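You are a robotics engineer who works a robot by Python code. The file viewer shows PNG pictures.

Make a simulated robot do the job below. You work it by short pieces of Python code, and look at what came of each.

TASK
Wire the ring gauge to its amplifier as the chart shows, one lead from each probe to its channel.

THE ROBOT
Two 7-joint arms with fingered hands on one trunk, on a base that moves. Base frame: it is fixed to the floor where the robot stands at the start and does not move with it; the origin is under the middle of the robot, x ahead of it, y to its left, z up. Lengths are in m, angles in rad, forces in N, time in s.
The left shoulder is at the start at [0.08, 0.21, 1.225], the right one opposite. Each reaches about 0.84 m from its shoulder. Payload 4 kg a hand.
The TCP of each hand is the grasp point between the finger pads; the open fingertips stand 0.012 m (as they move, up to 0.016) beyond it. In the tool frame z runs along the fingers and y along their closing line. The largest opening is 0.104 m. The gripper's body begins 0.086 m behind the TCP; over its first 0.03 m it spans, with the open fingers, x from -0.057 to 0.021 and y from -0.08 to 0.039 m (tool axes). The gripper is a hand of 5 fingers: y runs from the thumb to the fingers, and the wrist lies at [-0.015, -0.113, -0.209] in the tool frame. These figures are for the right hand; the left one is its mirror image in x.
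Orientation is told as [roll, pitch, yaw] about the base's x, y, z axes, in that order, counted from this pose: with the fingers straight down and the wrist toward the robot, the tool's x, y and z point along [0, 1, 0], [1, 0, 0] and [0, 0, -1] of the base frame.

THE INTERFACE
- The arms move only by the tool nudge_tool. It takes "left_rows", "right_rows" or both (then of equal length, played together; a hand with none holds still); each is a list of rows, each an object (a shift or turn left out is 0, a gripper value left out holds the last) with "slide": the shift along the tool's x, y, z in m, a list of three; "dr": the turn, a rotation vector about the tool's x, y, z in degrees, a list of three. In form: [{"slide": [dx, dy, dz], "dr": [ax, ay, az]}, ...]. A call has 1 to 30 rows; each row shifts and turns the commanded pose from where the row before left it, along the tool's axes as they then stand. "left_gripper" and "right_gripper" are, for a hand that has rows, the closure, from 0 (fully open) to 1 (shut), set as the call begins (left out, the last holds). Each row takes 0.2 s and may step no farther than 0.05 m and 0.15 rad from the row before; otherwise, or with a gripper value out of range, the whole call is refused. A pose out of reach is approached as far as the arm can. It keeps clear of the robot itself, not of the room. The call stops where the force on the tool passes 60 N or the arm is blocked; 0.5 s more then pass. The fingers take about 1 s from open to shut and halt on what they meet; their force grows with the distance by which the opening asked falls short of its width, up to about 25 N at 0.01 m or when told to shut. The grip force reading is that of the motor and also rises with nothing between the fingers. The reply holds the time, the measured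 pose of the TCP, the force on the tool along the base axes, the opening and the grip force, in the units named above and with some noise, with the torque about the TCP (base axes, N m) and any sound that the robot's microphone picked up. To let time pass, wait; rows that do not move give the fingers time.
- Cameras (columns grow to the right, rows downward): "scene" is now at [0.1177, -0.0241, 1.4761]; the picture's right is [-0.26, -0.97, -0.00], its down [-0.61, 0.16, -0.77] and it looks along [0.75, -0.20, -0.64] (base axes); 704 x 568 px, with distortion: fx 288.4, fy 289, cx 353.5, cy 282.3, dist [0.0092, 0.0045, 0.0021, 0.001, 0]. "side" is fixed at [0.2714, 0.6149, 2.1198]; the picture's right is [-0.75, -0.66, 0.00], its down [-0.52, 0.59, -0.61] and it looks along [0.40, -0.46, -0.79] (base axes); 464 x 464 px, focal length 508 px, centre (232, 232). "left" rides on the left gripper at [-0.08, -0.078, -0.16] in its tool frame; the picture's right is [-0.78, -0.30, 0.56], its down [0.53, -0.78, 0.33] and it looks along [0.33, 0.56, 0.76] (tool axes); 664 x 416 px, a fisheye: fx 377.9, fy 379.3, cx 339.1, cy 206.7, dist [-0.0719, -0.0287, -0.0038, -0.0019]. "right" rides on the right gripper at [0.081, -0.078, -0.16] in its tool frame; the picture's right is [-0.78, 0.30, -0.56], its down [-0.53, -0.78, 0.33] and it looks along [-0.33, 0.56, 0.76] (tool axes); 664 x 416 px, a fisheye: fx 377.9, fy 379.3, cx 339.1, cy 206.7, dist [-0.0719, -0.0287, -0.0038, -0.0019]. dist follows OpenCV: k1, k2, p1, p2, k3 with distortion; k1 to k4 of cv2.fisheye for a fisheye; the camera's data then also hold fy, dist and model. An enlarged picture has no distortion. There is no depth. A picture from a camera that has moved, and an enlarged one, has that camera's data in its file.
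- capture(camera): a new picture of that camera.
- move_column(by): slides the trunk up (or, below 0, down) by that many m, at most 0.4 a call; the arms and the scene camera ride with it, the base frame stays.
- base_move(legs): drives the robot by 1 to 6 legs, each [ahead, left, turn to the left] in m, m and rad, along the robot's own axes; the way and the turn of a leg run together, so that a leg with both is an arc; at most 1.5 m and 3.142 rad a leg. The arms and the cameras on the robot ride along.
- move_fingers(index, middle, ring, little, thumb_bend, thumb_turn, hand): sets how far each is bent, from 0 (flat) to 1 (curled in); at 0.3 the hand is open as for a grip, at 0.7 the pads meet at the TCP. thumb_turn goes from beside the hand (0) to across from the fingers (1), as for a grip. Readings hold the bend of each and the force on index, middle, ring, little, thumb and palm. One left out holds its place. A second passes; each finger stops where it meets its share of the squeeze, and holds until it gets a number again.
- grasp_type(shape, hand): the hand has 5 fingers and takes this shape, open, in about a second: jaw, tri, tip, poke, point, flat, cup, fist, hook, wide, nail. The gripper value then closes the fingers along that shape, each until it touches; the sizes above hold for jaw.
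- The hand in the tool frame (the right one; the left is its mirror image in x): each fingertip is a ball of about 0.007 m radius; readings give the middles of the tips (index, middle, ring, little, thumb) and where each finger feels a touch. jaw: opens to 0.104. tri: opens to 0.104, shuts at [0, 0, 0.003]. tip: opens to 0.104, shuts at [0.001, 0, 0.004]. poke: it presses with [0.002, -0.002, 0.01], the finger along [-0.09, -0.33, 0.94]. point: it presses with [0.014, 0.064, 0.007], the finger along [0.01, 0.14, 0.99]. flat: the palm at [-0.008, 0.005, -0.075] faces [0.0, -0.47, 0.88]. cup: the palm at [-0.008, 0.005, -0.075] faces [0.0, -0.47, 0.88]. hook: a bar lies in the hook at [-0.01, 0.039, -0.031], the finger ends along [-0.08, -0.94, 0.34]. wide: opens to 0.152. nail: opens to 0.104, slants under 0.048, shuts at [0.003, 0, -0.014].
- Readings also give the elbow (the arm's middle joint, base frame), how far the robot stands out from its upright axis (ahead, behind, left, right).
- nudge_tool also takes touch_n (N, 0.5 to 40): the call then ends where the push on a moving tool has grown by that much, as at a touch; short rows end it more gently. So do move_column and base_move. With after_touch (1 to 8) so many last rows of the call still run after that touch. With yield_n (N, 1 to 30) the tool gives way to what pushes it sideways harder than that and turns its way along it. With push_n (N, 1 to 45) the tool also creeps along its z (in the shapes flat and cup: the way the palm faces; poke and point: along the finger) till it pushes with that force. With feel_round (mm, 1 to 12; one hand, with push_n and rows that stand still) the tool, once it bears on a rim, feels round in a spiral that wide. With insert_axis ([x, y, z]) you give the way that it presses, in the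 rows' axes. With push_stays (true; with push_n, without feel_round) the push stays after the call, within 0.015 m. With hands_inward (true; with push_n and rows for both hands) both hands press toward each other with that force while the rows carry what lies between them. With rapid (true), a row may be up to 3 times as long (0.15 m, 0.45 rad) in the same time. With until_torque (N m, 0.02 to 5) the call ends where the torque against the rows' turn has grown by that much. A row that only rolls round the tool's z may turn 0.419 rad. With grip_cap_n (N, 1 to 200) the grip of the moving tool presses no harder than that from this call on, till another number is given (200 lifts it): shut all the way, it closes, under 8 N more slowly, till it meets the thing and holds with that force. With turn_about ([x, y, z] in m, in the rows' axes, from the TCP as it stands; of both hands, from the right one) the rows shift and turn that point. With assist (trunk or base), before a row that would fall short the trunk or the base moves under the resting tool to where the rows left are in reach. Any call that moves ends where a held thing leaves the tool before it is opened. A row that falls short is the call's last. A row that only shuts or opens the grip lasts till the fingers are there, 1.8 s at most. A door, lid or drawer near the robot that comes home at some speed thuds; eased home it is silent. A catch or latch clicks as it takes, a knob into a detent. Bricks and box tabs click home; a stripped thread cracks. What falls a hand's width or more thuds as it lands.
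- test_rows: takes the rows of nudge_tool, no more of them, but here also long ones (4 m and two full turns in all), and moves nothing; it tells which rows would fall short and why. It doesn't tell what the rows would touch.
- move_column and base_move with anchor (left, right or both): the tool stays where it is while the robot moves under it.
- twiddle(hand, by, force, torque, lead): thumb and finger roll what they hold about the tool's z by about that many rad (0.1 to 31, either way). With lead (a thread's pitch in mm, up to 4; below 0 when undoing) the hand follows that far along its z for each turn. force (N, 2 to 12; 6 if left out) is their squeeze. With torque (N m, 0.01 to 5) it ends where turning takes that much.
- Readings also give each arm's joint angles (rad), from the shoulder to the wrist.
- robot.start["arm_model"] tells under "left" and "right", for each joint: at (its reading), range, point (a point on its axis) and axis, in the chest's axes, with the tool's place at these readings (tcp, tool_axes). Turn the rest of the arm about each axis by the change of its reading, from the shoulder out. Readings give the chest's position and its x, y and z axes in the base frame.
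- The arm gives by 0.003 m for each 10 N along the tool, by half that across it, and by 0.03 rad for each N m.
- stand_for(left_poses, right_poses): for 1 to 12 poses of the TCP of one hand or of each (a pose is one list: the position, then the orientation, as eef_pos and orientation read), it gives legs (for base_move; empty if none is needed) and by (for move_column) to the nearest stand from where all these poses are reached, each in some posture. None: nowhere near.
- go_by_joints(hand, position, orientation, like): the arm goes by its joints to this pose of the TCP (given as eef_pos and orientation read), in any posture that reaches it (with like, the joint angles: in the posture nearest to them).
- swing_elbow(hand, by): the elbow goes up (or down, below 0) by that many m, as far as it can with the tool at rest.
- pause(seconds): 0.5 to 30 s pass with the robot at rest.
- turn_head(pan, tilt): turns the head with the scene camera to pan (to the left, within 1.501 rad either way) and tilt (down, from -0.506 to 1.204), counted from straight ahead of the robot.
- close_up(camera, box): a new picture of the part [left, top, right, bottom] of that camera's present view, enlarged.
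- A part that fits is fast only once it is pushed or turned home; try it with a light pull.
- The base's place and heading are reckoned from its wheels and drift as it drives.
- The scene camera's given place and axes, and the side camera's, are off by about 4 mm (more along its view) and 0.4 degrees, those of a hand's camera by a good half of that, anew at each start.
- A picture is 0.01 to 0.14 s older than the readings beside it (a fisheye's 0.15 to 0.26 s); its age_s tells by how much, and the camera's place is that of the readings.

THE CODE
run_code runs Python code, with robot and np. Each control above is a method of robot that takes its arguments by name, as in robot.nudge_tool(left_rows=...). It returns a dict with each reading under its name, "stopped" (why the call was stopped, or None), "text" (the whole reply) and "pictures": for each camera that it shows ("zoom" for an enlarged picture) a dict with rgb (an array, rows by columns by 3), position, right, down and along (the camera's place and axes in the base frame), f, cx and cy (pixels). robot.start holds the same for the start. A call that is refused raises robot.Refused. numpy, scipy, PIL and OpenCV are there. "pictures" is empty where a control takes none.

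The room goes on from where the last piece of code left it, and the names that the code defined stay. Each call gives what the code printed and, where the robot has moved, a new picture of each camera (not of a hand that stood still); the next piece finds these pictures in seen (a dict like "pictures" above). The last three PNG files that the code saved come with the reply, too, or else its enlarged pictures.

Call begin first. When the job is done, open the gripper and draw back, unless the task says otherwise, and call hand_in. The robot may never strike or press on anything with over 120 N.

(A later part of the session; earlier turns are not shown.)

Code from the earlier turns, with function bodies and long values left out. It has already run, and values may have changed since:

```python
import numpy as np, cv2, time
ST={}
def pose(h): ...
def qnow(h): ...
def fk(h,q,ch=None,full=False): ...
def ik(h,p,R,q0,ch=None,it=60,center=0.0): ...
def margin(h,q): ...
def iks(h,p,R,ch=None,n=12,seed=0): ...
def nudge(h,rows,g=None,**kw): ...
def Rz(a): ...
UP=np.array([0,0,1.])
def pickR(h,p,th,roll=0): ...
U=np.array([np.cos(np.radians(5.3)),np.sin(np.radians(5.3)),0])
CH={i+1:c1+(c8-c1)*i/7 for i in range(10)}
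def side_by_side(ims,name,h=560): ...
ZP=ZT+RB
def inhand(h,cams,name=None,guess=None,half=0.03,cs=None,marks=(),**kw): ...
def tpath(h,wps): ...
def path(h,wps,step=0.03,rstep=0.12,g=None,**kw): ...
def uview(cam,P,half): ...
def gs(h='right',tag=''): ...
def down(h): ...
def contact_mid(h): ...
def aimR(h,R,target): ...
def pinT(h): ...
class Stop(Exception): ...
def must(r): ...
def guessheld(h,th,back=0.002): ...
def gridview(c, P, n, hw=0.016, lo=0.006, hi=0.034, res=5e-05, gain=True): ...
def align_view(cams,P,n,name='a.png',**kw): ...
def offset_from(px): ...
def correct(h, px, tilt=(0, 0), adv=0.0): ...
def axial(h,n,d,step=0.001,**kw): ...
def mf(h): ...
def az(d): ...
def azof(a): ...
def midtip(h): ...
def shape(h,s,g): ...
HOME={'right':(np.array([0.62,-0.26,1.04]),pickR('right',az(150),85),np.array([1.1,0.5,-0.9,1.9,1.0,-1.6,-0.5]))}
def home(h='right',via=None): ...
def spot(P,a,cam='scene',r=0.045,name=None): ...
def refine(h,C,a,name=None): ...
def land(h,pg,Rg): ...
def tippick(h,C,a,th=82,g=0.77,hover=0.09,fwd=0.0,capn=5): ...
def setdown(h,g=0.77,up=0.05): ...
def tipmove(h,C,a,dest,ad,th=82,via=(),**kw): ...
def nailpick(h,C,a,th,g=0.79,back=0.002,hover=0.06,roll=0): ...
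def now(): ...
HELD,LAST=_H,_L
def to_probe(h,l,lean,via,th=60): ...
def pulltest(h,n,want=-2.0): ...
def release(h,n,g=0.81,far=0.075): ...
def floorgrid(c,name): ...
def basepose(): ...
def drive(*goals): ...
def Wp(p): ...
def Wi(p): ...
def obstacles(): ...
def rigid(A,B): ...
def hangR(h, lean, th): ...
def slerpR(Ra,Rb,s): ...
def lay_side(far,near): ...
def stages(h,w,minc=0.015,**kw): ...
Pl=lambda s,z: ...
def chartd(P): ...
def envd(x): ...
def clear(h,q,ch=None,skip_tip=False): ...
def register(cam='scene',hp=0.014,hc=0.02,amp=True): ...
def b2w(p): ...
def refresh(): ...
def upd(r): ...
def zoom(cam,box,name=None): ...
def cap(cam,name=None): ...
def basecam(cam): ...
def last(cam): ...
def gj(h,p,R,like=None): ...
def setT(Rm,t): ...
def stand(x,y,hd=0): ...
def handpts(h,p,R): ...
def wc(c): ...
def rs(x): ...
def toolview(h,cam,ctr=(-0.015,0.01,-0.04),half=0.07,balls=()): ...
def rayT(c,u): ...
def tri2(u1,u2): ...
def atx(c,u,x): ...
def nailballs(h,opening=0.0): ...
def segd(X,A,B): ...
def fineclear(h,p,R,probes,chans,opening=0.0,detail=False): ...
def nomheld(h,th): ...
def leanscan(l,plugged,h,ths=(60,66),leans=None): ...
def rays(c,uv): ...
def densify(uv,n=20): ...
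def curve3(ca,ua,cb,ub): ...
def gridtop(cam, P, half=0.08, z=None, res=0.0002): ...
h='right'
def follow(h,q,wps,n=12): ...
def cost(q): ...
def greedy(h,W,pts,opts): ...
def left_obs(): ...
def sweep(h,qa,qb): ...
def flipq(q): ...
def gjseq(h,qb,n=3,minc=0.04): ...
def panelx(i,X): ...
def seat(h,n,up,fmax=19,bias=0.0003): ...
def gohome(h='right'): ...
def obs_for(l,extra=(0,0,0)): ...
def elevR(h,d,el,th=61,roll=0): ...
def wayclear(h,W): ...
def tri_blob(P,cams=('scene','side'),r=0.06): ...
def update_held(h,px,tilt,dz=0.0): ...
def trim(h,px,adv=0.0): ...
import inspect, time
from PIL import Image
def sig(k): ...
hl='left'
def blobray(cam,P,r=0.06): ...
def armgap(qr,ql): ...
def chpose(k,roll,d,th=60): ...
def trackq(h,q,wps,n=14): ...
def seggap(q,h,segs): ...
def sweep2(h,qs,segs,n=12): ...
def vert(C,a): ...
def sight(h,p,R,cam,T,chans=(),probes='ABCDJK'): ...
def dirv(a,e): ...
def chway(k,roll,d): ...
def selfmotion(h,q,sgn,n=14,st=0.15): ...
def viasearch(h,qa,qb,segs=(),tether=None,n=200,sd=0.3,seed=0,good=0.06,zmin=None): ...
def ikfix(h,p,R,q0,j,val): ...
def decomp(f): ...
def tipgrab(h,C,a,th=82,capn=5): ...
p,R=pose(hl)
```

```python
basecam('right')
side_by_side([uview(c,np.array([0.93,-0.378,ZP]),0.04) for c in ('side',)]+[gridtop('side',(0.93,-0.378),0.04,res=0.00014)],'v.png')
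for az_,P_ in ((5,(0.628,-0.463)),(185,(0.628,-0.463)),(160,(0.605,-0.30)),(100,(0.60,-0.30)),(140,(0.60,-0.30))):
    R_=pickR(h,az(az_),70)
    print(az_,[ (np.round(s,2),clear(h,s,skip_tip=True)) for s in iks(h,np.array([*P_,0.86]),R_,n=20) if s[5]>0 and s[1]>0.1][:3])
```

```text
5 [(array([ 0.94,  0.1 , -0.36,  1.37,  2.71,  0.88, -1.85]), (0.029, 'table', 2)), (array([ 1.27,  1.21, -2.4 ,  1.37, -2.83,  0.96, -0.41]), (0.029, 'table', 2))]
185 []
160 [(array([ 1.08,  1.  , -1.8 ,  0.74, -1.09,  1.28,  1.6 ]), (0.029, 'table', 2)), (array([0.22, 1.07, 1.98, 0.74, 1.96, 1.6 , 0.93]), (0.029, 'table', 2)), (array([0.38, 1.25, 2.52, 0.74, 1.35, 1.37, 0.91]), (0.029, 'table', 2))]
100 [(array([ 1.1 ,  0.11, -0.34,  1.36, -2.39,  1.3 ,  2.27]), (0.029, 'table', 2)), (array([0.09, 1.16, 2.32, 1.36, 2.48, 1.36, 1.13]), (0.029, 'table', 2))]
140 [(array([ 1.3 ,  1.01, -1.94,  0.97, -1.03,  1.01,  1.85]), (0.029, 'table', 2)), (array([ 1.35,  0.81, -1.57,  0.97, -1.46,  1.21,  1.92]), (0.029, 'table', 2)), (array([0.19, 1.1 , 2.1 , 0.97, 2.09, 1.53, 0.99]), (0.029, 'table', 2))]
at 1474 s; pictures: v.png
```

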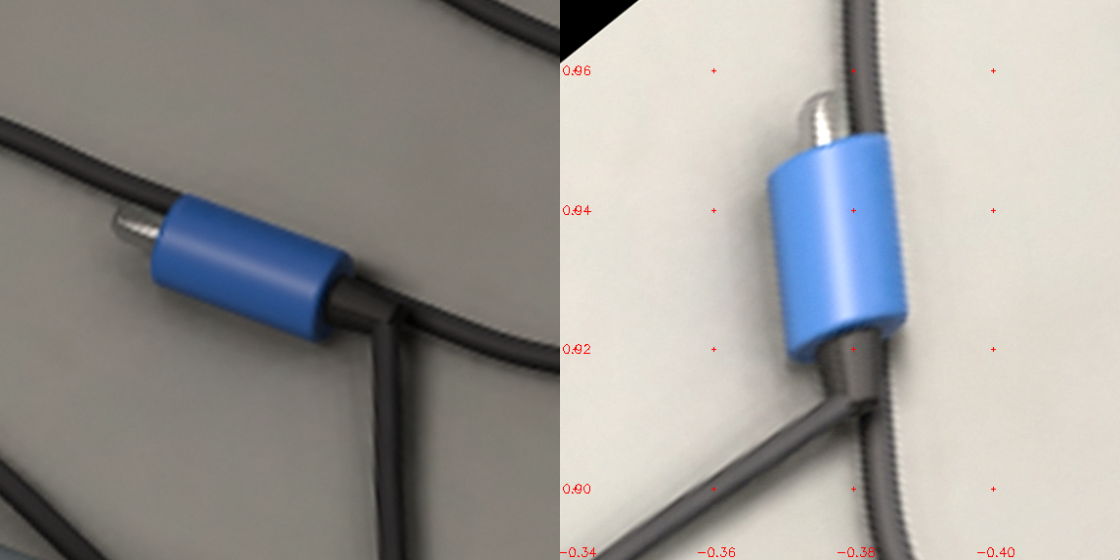

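```python
def jgo(h,qb,segs=(),good=0.06,minc=0.03,tether=None,zmin=None,n=120,seg=0.9):
    qa=qnow(h); v,s=viasearch(h,qa,qb,segs,tether,n=n,good=good,zmin=zmin)
    S=sweep2(h,[qa,v,qb],list(segs)); print('via',np.round(v,2),'%.3f'%s,S)
    if min(min(x[0][0],x[1]) for x in S)<minc: raise Stop('way not clear')
    for a,b in ((qa,v),(v,qb)):
        k=max(1,int(np.ceil(np.abs(b-a).max()/seg)))
        for t in np.linspace(0,1,k+1)[1:]:
            q=a+(b-a)*t; must(gj(h,*fk(h,q),q))
qh,e=ik(h,np.array([0.56,-0.265,1.04]),HOME[h][1],np.array([1.7,0.77,-1.41,1.85,1.38,-1.56,-0.9])); print(qh,e)
jgo(h,qh)
print(pose(hl)[0], clear(hl,qnow(hl)))
r=robot.base_move(legs=[[0.07,0,0]]); upd(r); print(r['stopped'],basepose())
register()
```

```text
[ 1.6398  0.7833 -1.3868  1.8017  1.3857 -1.544  -0.8891] 1.0163015366616528e-06
via [ 1.43  1.02 -1.44  1.65 -0.17 -0.14 -1.09] 0.060 [((0.128, 'amp', 0), np.float64(0.432), None), ((0.169, 'cab', 0), np.float64(0.406), None)]
right gj [ 0.7913 -0.198   1.2651] q [ 1.34  1.26 -1.6   1.6  -0.69  0.46 -1.34] elbow [ 0.338 -0.479  1.269] stop None
right gj [ 0.8233 -0.3816  1.2918] q [ 1.45  1.16 -1.58  1.67 -0.71 -0.22 -0.4 ] elbow [ 0.305 -0.471  1.243] stop None
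right gj [ 0.7385 -0.4304  1.1021] q [ 1.54  0.89 -1.41  1.74  0.61 -0.86 -0.99] elbow [ 0.273 -0.435  1.171] stop None
right gj [ 0.5599 -0.267   1.0404] q [ 1.66  0.79 -1.4   1.82  1.39 -1.54 -0.88] elbow [ 0.249 -0.411  1.146] stop None
[0.5418 0.3676 1.0323] (0.17, 'table', 0)
None [0.2422 0.0067 0.0788]
resid mm [0.3 0.3 0.2 0.2 0.2 0.3 0.  0.2 0.1 0.1 0.3 0.3 0.2]
resid mm [0.3 0.3 0.2 0.2 0.2 0.3 0.  0.2 0.1 0.1 0.3 0.3 0.2]
re-registered: yaw -0.12 ring shift mm [-1.  -0.8  0. ]
at 1484 s; pictures: scene, right, left, side, 2097_zoom.png, 2098_zoom.png, 2099_zoom.png
```

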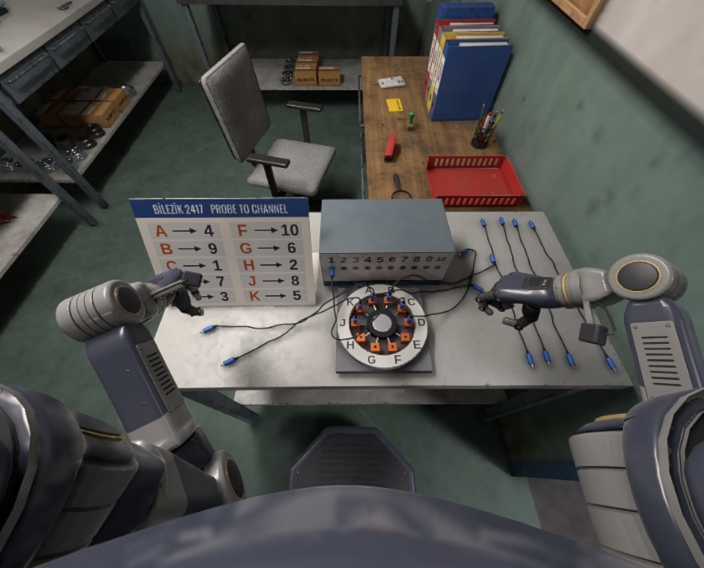

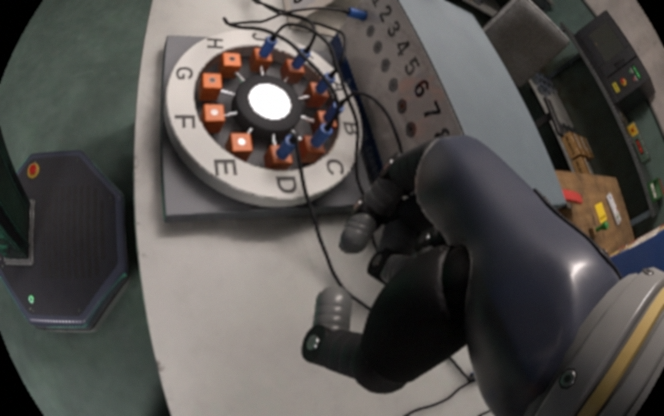

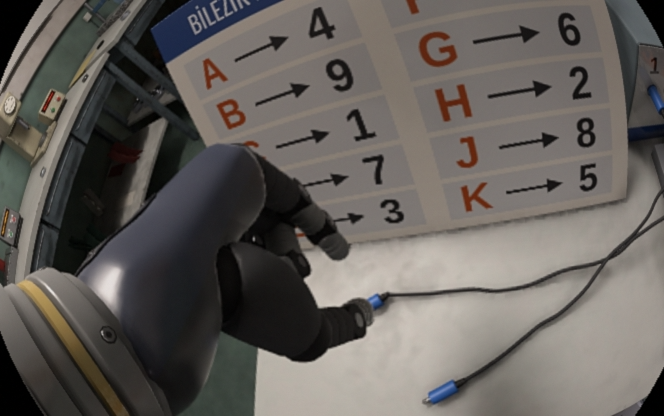

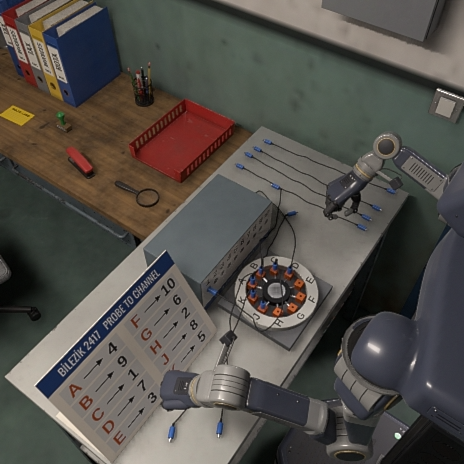

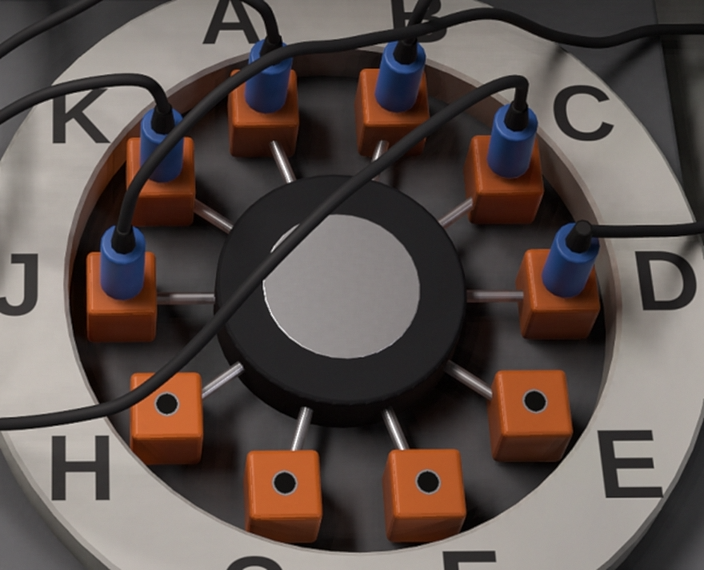

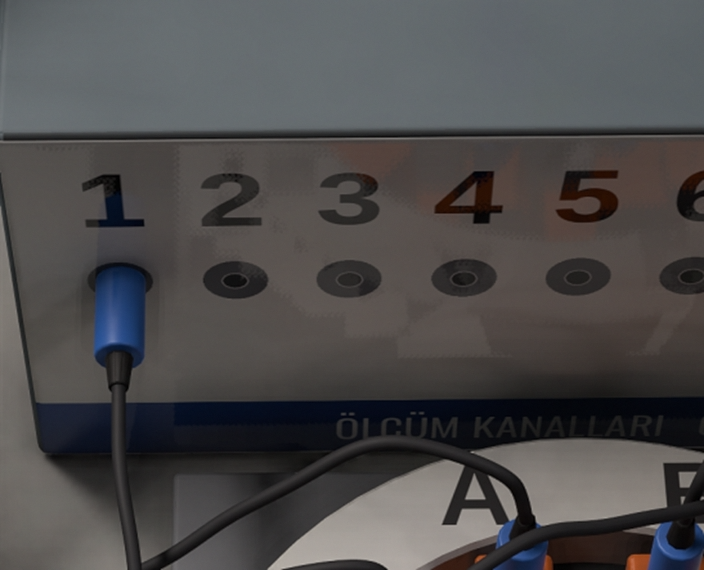

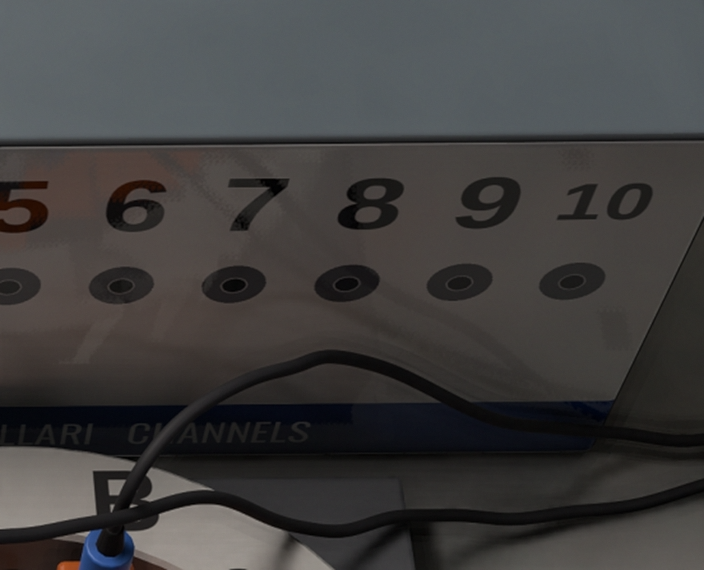

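```python
print(clear(hl,qnow(hl)))
C5,a5=spot((0.618,-0.419,ZP),az(185),'side')
Rp=pickR(h,a5,82); print(tpath(h,[(C5+UP*0.09,Rp),(C5,Rp)]), wayclear(h,[(C5+UP*0.09,Rp),(C5,Rp)]))
Cn=tipmove(h,C5,a5,(0.608,-0.365),az(172))
basecam('right')
C5,a5=spot(np.r_[Cn[:2],ZP],az(172),'right',name='v.png')
```

```text
(0.146, 'chart', 1)
spot [ 0.6175 -0.4193  0.8575] az 186 [(173, 0.85)] others [array([ 0.629, -0.463,  0.858])]
every row is in reach [(0.11, 'wall'), (0.07, 'table')]
right at [ 0.6174 -0.4209  0.8732] err mm 1.8 F [ 0.93 -1.42 -0.8 ] gap 0.0253 q [ 1.28  0.93 -1.4   0.72  1.49 -1.66 -2.13] stop: None
refine [ 0.6203 -0.4193  0.8575] az 187 [(199, 0.58)] shift mm 2.8
landed tips z 0.8584 0.8596 [0.1, 0.0, 0.0, 0.0, 1.7, 0.0] touch
shut gap 0.006 f [7.2, 0.1, 0.0, 0.0, 6.6, 0.0] tips [0.001  0.011  0.0045] [ 0.0005 -0.0126  0.003 ] touch [[0.0016, 0.0079, 0.006], None, None, None, [-0.001, -0.0082, 0.0044]] 
right at [ 0.6086 -0.3628  0.8745] err mm 2.3 F [ 0.78  0.27 -0.6 ] gap 0.0056 q [ 1.48  0.78 -1.41  1.04  1.4  -1.57 -1.78] stop: None
moved gap 0.0056 f [5.3, 0.1, 0.0, 0.0, 5.1, 0.0] tips [0.001  0.011  0.0045] [ 0.0005 -0.0126  0.003 ] touch [[0.0013, 0.0074, 0.0053], None, None, None, [0.0005, -0.0074, 0.0058]] 
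spot [ 0.6096 -0.3663  0.8575] az 172 [(164, 0.4)] others []
at 1500 s; pictures: scene, right, side, v.png
```

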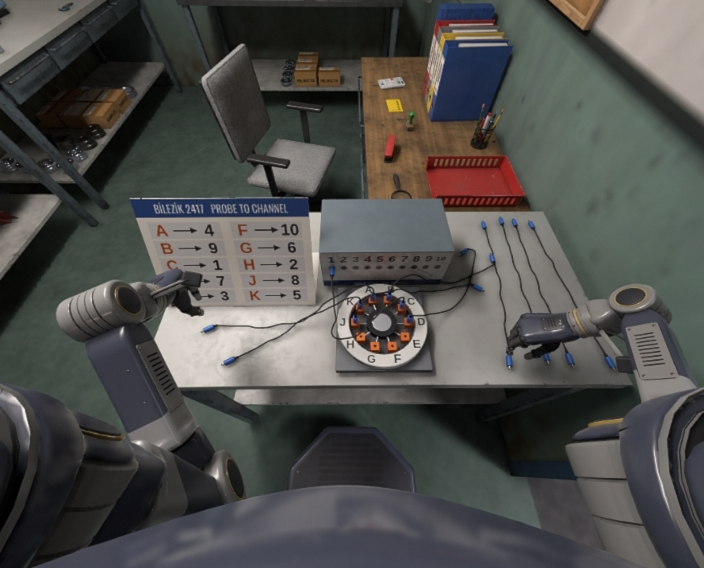

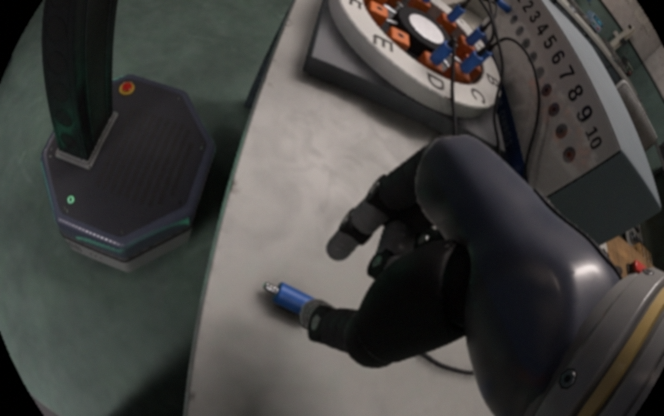

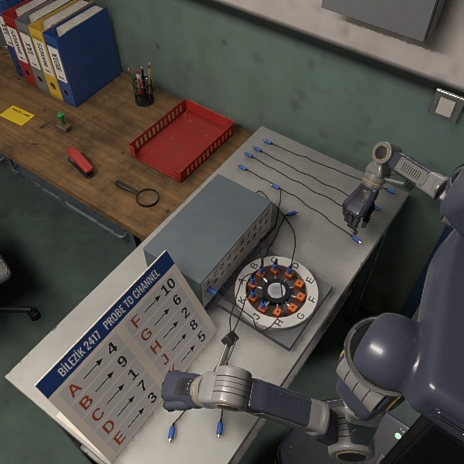

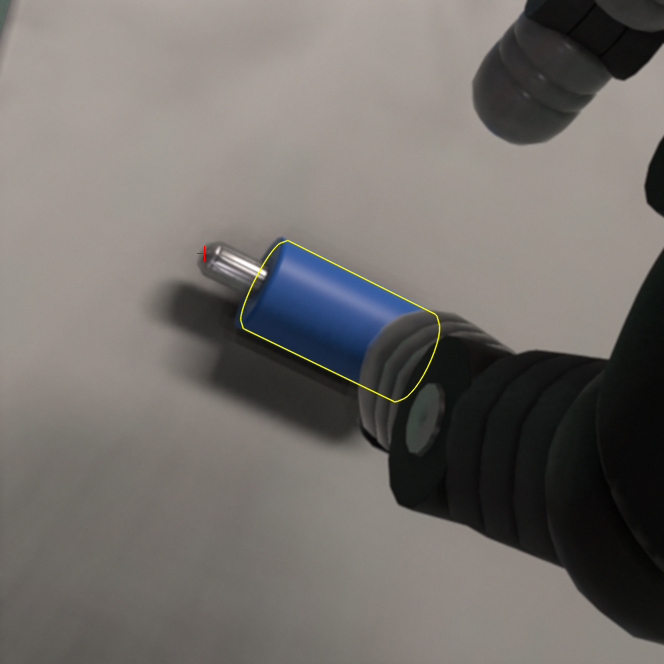

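```python
Rp=pickR(h,a5,60); t=tpath(h,[(C5+UP*0.06,Rp),(C5-UP*0.012,Rp)]); print(t)
if 'short' not in t:
    nailpick(h,C5,a5,60); basecam('right'); inhand(h,['right'],'v.png')
```

```text
every row is in reach
right at [ 0.6086 -0.3651  0.8564] err mm 3.1 F [0.3  0.03 0.5 ] gap 0.0225 q [ 1.03  0.9  -1.36  0.43  1.56 -1.72 -1.8 ] stop: None
refine [ 0.6087 -0.3662  0.8575] az 172 [(164, 0.73)] shift mm 0.9
landed tips z 0.8576 0.8579 [0.1, 0.5, 0.0, 0.0, 1.0, 0.1] touch
shut gap 0.0093 f [7.3, 0.1, 0.0, 0.0, 6.6, 0.0] tips [ 0.0044  0.0111 -0.0142] [ 0.003  -0.014  -0.0148] touch [[0.0024, 0.0092, -0.0122], None, None, None, [0.002, -0.0087, -0.0142]] 
lift gap 0.0081 f [4.8, 0.0, 0.0, 0.1, 4.9, 0.0] tips [ 0.0025  0.0097 -0.0129] [ 0.003  -0.014  -0.0148] touch [[0.0026, 0.0063, -0.013], None, None, None, [0.0033, -0.0079, -0.0144]] 
in hand [ 0.003  -0.0013 -0.0146] [ 0.9068 -0.0711  0.4154] theta 65.4 [(105, 0.88)] offs mm [array([0., 0., 0.])]
at 1511 s; pictures: scene, right, side, v.png
```

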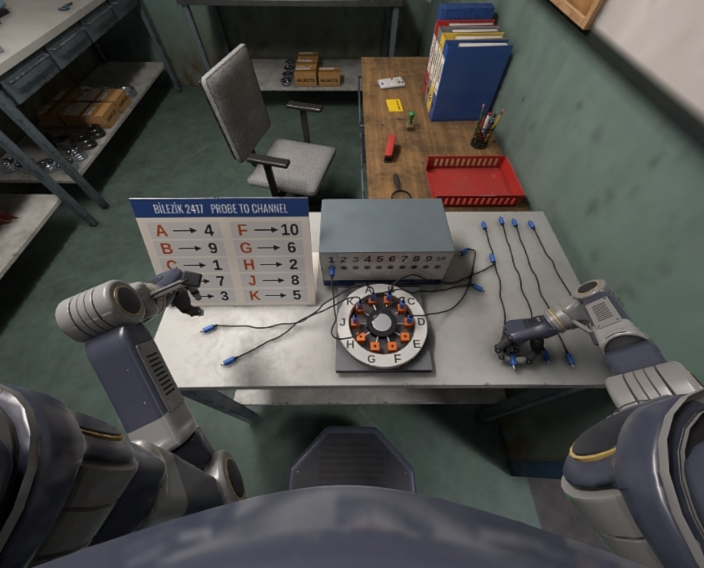

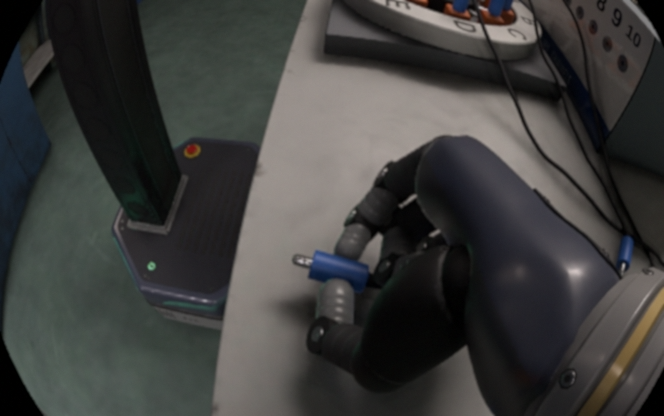

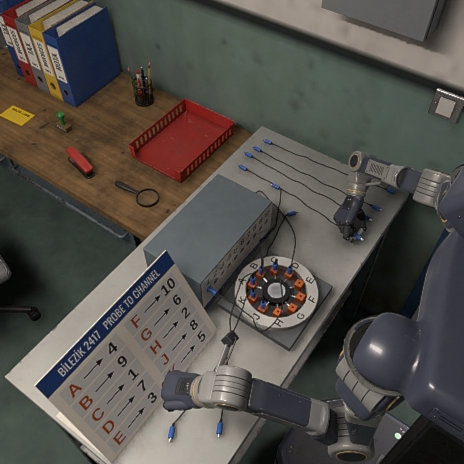

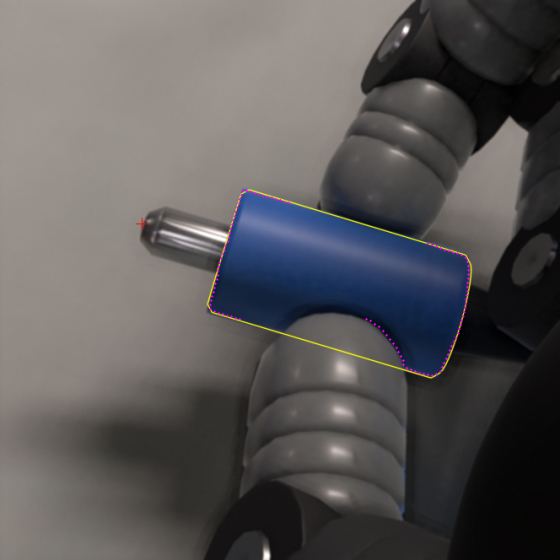

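```python
nudge(h,[{}]*4,g=1.0,grip_cap_n=14); gs(h)
def hangW(y): return [(np.array([0.66,y+0.02,1.0]),elevR(h,120,15,65)),(np.array([0.76,y+0.005,1.17]),elevR(h,75,35,65)),(np.array([0.90,y,1.28]),elevR(h,45,50,65)),(np.array([1.03,y,1.37]),elevR(h,30,60,65))]
W=hangW(-0.37); print(tpath(h,W), wayclear(h,W))
stages(h,W,step=0.025,rstep=0.1); gs(h)
```

```text
gap 0.0078 f [5.9, 0.0, 0.0, 0.0, 6.0, 0.0] tips [ 0.0025  0.0097 -0.0129] [ 0.0021 -0.014  -0.0143] touch [[0.0033, 0.0058, -0.0132], None, None, None, [0.0021, -0.0077, -0.0132]] 
every row is in reach [(0.1, 'wall'), (0.08, 'cab'), (0.09, 'cab'), (0.1, 'cab')]
right at [ 0.6607 -0.3483  1.0004] err mm 1.9 F [ 0.58 -0.85 -0.4 ] gap 0.0078 q [ 1.48  0.83 -1.15  1.08  1.65 -1.63 -0.74] stop: None
   clear (0.096, 'wall', 8)
right at [ 0.7585 -0.365   1.1694] err mm 1.6 F [-0.7   1.14  0.8 ] gap 0.0074 q [ 1.57  0.83 -0.97  1.44  1.68 -1.25  0.21] stop: None
   clear (0.075, 'cab', 8)
right at [ 0.901  -0.3698  1.2813] err mm 1.6 F [ 0.58  0.25 -0.1 ] gap 0.0073 q [ 1.3   0.96 -0.95  1.5   1.17 -0.69  1.1 ] stop: None
   clear (0.082, 'cab', 8)
right at [ 1.0281 -0.3696  1.3701] err mm 2.0 F [0.27 0.32 0.2 ] gap 0.0073 q [ 0.82  1.15 -0.7   1.14  0.52 -0.55  1.7 ] stop: None
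   clear (0.084, 'cab', 0)
 gap 0.0073 f [6.4, 0.1, 0.0, 0.0, 6.5, 0.1] tips [ 0.0025  0.0097 -0.0129] [ 0.0019 -0.0135 -0.0158] touch [[0.0034, 0.0048, -0.0125], None, None, None, [0.0017, -0.0082, -0.0135]]
at 1524 s; pictures: scene, right, side
```

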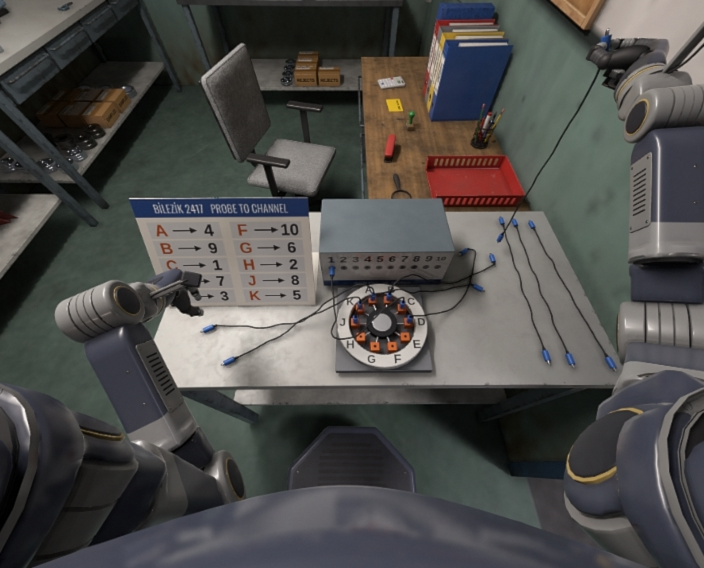

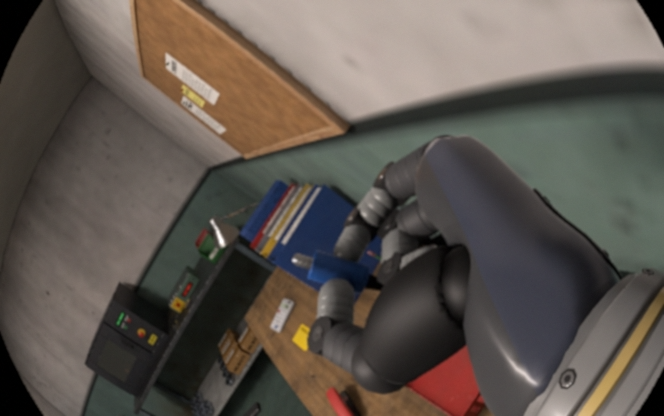

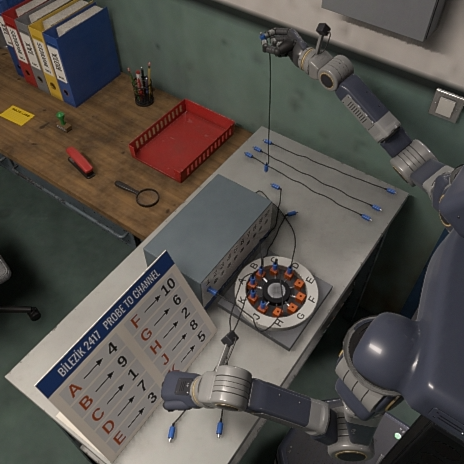

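```python
def desc(h,q):
    p,R=fk(h,q); a=R@HELD[h][1]; return 'p %s pin az %.0f el %.0f  z az %.0f el %.0f'%(np.round(p,3),azof(a),np.degrees(np.arcsin(a[2])),azof(R[:,2]),np.degrees(np.arcsin(R[2,2])))
q=qnow(h); print(desc(h,q)); q0=q.copy(); q0[5]=0; print(desc(h,q0))
def chway(k,roll,d,th=None):
    at=HELD[h][1]; R=aimR(h,pickR(h,U,np.degrees(np.arctan2(at[0],at[2])),roll),U); return CH[k]-U*d-R@pinT(h),R
p2,R2=chway(2,55,0.02)
for d_ in (70,90,110):
    Wr=(np.array([0.64,0.13,1.42]),elevR(h,d_,60,65))
    for s in iks(h,*Wr,n=30):
        if s[1]<0.2 or margin(h,s)<0.1: continue
        o_,mm=trackq(h,s,[(np.array([0.73,0.03,1.2]),slerpR(Wr[1],R2,0.6)),(p2+UP*0.06-U*0.02,R2),(p2,R2)])
        print(d_,np.round(s,2),np.round(fk(h,s,full=True)[2][3],2),None if o_ is None else o_[-1],mm)
```

```text
p [ 1.026 -0.368  1.372] pin az 39 el 60  z az 30 el -5
p [ 0.991 -0.342  1.493] pin az 110 el 66  z az 38 el 19
70 [-0.37  0.82 -0.51  2.28 -0.2  -1.61  1.9 ] [ 0.53 -0.11  1.14] [-1.01  0.49  0.87  1.35 -0.17 -1.35  2.07] 0.27
70 [-0.78  0.73 -0.08  2.28 -0.34 -1.53  1.61] [ 0.46 -0.05  1.12] [-1.11  0.56  1.07  1.35 -0.26 -1.33  1.98] 0.27
70 [-1.18  0.77  0.35  2.28 -0.44 -1.43  1.36] [ 0.39 -0.01  1.13] [-1.16  0.62  1.19  1.35 -0.32 -1.31  1.92] 0.27
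70 [-1.22  0.78  0.39  2.27  2.69  1.41 -1.81] [ 0.38 -0.    1.13] [-1.17  1.18  1.93  1.35  2.3   0.99 -1.74] 0.15
90 [ 0.23  0.96 -0.76  2.23  0.55 -1.22  1.97] [ 0.57 -0.24  1.17] [-0.45  0.37  0.03  1.35  0.1  -1.36  2.33] 0.3
90 [-0.12  0.78 -0.37  2.23  0.46 -1.38  1.68] [ 0.53 -0.16  1.13] [-0.58  0.38  0.21  1.35  0.05 -1.36  2.28] 0.3
90 [-1.01  0.86  0.58  2.23  0.19 -1.59  1.07] [0.43 0.   1.15] [-1.05  0.52  0.95  1.35 -0.2  -1.34  2.03] 0.28
90 [-1.45  1.31  1.1   2.23 -0.13 -1.61  0.47] [0.33 0.09 1.27] [-1.23  0.97  1.68  1.35 -0.66 -1.14  1.59] 0.3
90 [ 0.44  1.18 -1.    2.23 -2.57  1.07 -0.91] [ 0.59 -0.31  1.24] [ 0.34  1.1  -1.83  1.35 -2.2   0.9   0.01] 0.28
110 [ 0.52  1.11 -0.92  2.01  1.27 -0.82  1.57] [ 0.57 -0.32  1.21] [-0.34  0.38 -0.13  1.35  0.14 -1.35  2.37] 0.41
110 [ 0.11  0.84 -0.4   2.01  1.09 -1.22  1.37] [ 0.55 -0.21  1.15] [-0.38  0.37 -0.07  1.35  0.13 -1.35  2.36] 0.44
110 [-0.21  0.79 -0.04  2.01  0.97 -1.42  1.25] [ 0.53 -0.14  1.13] [-0.46  0.37  0.04  1.35  0.1  -1.36  2.33] 0.43
110 [ 0.2   0.87 -0.51  2.01 -2.02  1.16 -1.73] [ 0.56 -0.23  1.15] [ 0.34  1.09 -1.83  1.35 -2.21  0.9   0.01] 0.44
110 [ 0.56  1.15 -0.97  2.01 -1.85  0.77 -1.55] [ 0.57 -0.33  1.23] [ 0.34  1.1  -1.83  1.35 -2.21  0.9   0.01] 0.44
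110 [ 0.77  1.64 -1.35  2.01 -1.71  0.25 -1.33] [ 0.56 -0.4   1.38] [ 0.34  1.1  -1.83  1.35 -2.21  0.9   0.01] 0.44
110 [-0.52  0.82  0.33  2.01  0.84 -1.61  1.11] [ 0.51 -0.07  1.14] [-0.58  0.38  0.21  1.35  0.05 -1.36  2.28] 0.37
110 [ 0.81  1.92 -1.52  2.01 -1.08 -0.03 -1.78] [ 0.54 -0.4   1.46] [ 0.23  1.35 -2.14  1.35  1.14 -0.67 -2.93] 0.07
at 1524 s; pictures: none, as the robot has not moved
```

```python
Wr=(np.array([0.64,0.13,1.42]),elevR(h,105,60,65))
WA=[(np.array([0.97,-0.33,1.52]),elevR(h,45,62,65)),(np.array([0.80,-0.08,1.53]),elevR(h,80,62,65)),(np.array([0.66,0.12,1.50]),elevR(h,102,60,65)),Wr]
WB=[(np.array([0.73,0.03,1.2]),slerpR(Wr[1],R2,0.6)),(p2+UP*0.06-U*0.02,R2),(p2,R2),chway(2,55,-0.012)]
print(tpath(h,WA)); print(tpath(h,WA+WB)); print(wayclear(h,WA)); print(trackq(h,qnow(h),WA+WB))
```

```text
every row is in reach
every row is in reach
[(0.11, 'cab'), (0.25, 'cab'), (0.41, 'cab'), (0.35, 'chart')]
([array([ 0.81,  1.37, -0.45,  1.17,  0.98, -0.9 ,  1.34]), array([ 0.71,  1.28, -0.47,  1.72,  1.28, -1.13,  1.51]), array([ 0.39,  1.31, -0.68,  1.95,  1.15, -1.04,  1.8 ]), array([ 0.42,  1.01, -0.8 ,  2.08,  1.05, -0.97,  1.66]), array([ 0.63,  0.65, -0.97,  2.06,  0.68, -1.44,  2.18]), array([ 0.02,  0.44, -0.63,  1.55,  0.29, -1.52,  2.57]), array([-0.36,  0.37, -0.1 ,  1.35,  0.13, -1.35,  2.37]), array([-0.61,  0.49,  0.32,  1.22,  0.  , -1.33,  2.21])], 0.4)
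at 1529 s; pictures: scene, side
```

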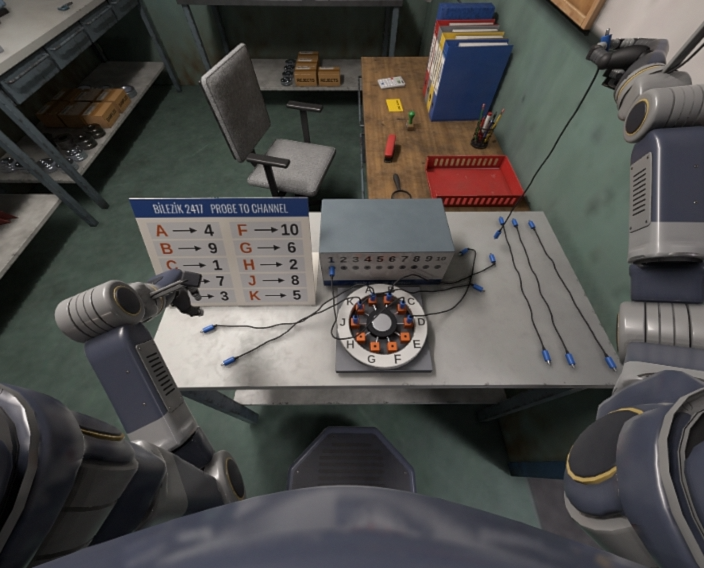

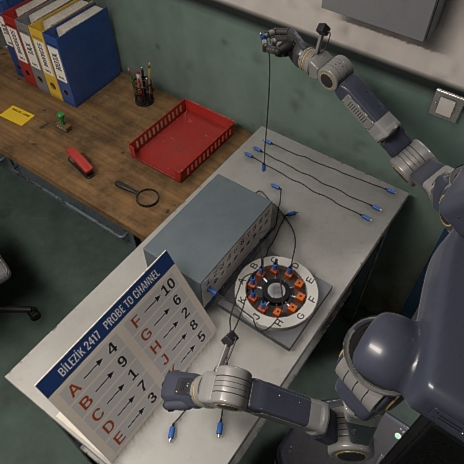

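```python
WA[2]=(np.array([0.645,0.15,1.50]),elevR(h,102,60,65)); WA[3]=(np.array([0.635,0.16,1.43]),elevR(h,105,60,65))
print(tpath(h,WA+WB))
stages(h,WA,step=0.02,rstep=0.08); gs(h)
upd(robot.pause(seconds=3))
p,R=pose(h)
X=tri_blob(p+np.array([0,-0.02,-0.467]),cams=('scene','side'),r=0.07); print(X-p)
```

```text
every row is in reach
right at [ 0.9706 -0.3304  1.5207] err mm 1.0 F [ 0.05 -0.6  -0.8 ] gap 0.0075 q [ 0.92  1.45 -0.67  1.18  1.12 -0.79  1.43] stop: None
   clear (0.101, 'cab', 8)
right at [ 0.801  -0.0786  1.5307] err mm 1.9 F [ 0.62 -0.25  0.3 ] gap 0.0075 q [ 0.85  1.37 -0.65  1.72  1.4  -0.96  1.57] stop: None
   clear (0.149, 'cab', 6)
right at [0.6453 0.1492 1.5002] err mm 0.9 F [ 0.39 -0.97 -0.2 ] gap 0.0071 q [ 0.42  1.44 -0.85  1.97  1.08 -0.91  2.01] stop: None
   clear (0.209, 'cab', 6)
right at [0.6344 0.1589 1.4302] err mm 1.3 F [-0.16 -0.42  0.3 ] gap 0.0071 q [ 0.46  1.25 -1.    2.05  0.98 -0.79  1.94] stop: None
   clear (0.225, 'cab', 6)
 gap 0.0071 f [5.6, 0.0, 0.0, 0.0, 5.6, 0.0] tips [ 0.0043  0.0103 -0.0132] [ 0.0027 -0.014  -0.0147] touch [[0.0022, 0.005, -0.0123], None, None, None, [0.0027, -0.0076, -0.0141]] 
blob [0.6316 0.1533 0.9607] miss mm [np.float64(0.2), np.float64(0.2)]
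[-0.0032 -0.0058 -0.4699]
at 1548 s; pictures: scene, right, side, 2166_zoom.png, 2169_zoom.png
```

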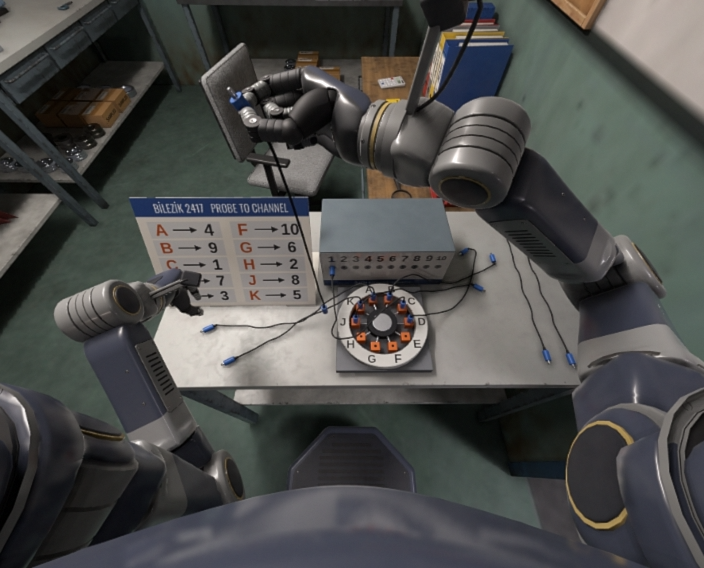

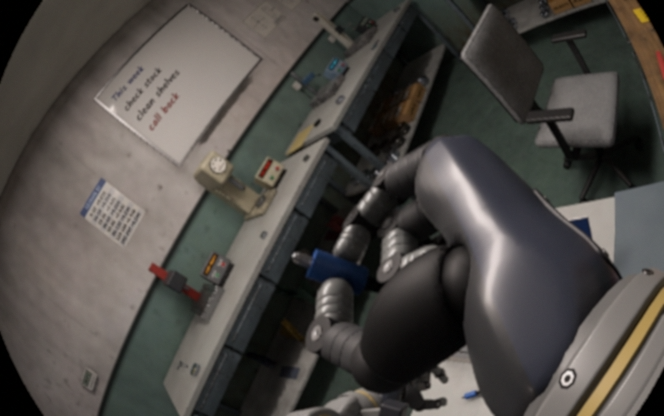

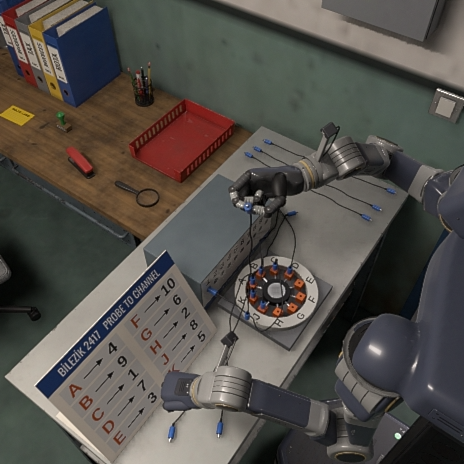

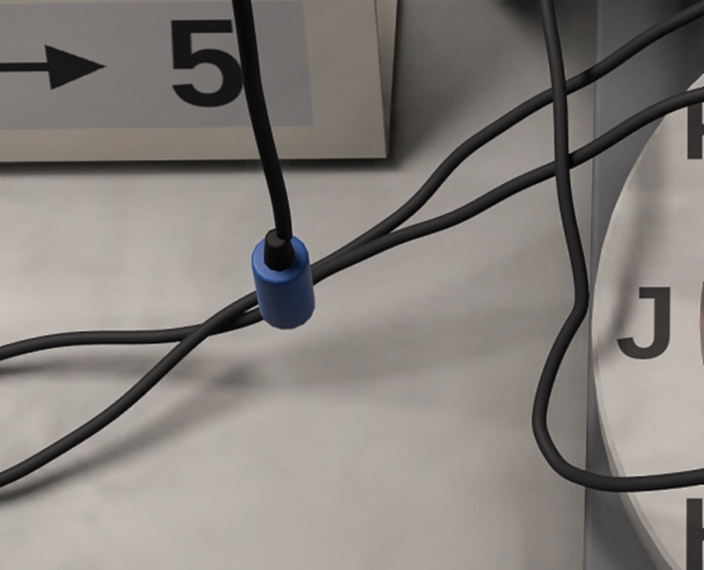

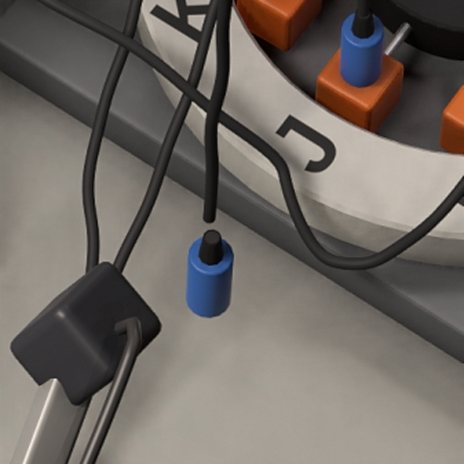

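```python
Pe=np.array([X[0],X[1],1.112])
Re=elevR(hl,255,65,90); pe=Pe-Re@np.array([0,-0.002,-0.016])
Rl3=Rz(-40)@pickR(hl,az(280),70,20)
WL=[(pe-Re[:,2]*0.11,Re),(pe,Re),(np.array([0.60,0.14,1.09]),Rl3)]
print(tpath(hl,WL)); print(trackq(hl,qnow(hl),WL)); print(wayclear(hl,WL))
for s in iks(hl,*WL[0],n=30):
    if s[1]>0.1 and margin(hl,s)>0.1: print(np.round(s,2),np.round(fk(hl,s,full=True)[2][3],2),trackq(hl,s,WL[1:]),clear(hl,s))
```

```text
every row is in reach
([array([ 1.17,  0.57, -0.83,  1.58,  1.66, -1.61,  0.11]), array([ 1.26,  0.25, -1.03,  1.77,  1.41, -1.53,  0.09]), array([ 0.93, -0.1 , -0.6 ,  2.18,  0.92, -1.62, -0.6 ])], 0.25)
[(0.15, 'chart'), (0.16, 'chart'), (0.23, 'chart')]
[ 1.3   1.59 -2.08  1.58 -0.02  0.87  2.48] [0.34 0.52 1.37] ([array([ 1.2 ,  1.48, -2.2 ,  1.77,  0.08,  0.53,  2.28]), array([ 1.29,  1.56, -2.21,  2.18, -0.08, -0.06,  1.66])], 0.36) (0.126, 'chart', 3)
[ 1.26  0.63 -0.98  1.58  1.74 -1.53  0.1 ] [0.33 0.39 1.11] ([array([ 1.29,  0.26, -1.06,  1.77,  1.42, -1.51,  0.09]), array([ 0.93, -0.1 , -0.6 ,  2.18,  0.92, -1.62, -0.6 ])], 0.37) (0.126, 'chart', 3)
[ 1.05  0.51 -0.64  1.58  1.57 -1.7   0.12] [0.35 0.35 1.09] ([array([ 1.24,  0.24, -0.99,  1.77,  1.4 , -1.54,  0.09]), array([ 0.92, -0.1 , -0.59,  2.18,  0.92, -1.61, -0.6 ])], 0.34) (0.126, 'chart', 3)
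[ 1.13  1.8  -2.38  1.58 -2.68 -0.93 -1.  ] [0.39 0.5  1.44] ([array([ 1.03,  1.66, -2.41,  1.77, -2.49, -0.63, -1.29]), array([ 1.34,  1.5 , -2.17,  2.18, -2.33,  0.09, -2.41])], 0.15) (0.126, 'chart', 3)
at 1553 s; pictures: scene, side
```

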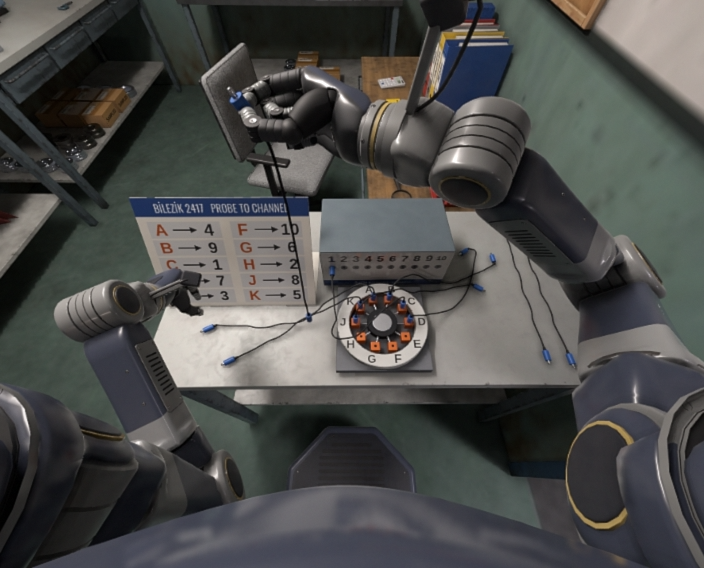

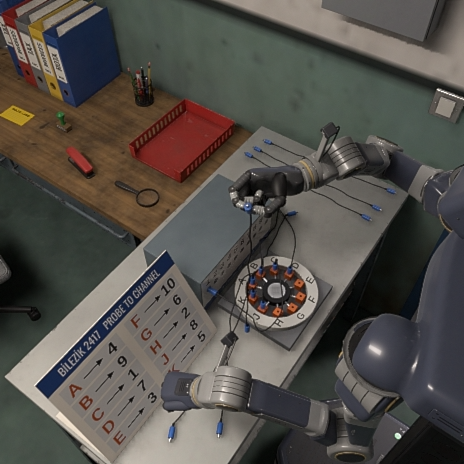

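```python
shape(hl,'tip',0.4)
must(path(hl,WL[:1]))
upd(robot.pause(seconds=15))
Xs=[]
for i in range(4):
    basecam('scene'); o_,d_,c=blobray('scene',X,0.08); Xs.append(o_+d_*(0.962-o_[2])/d_[2]); time.sleep(0.15)
print(np.round(Xs,3))
```

```text
left at [0.657  0.2324 1.1524] err mm 3.1 F [ 0.28 -0.88 -0.8 ] gap 0.0613 q [ 0.98  0.48 -0.53  1.59  1.53 -1.74  0.12] stop: None
[[0.64  0.13  0.962]
 [0.64  0.13  0.962]
 [0.641 0.13  0.962]
 [0.64  0.13  0.962]]
at 1575 s; pictures: scene, left, side, 2182_zoom.png, 2185_zoom.png, 2188_zoom.png
```

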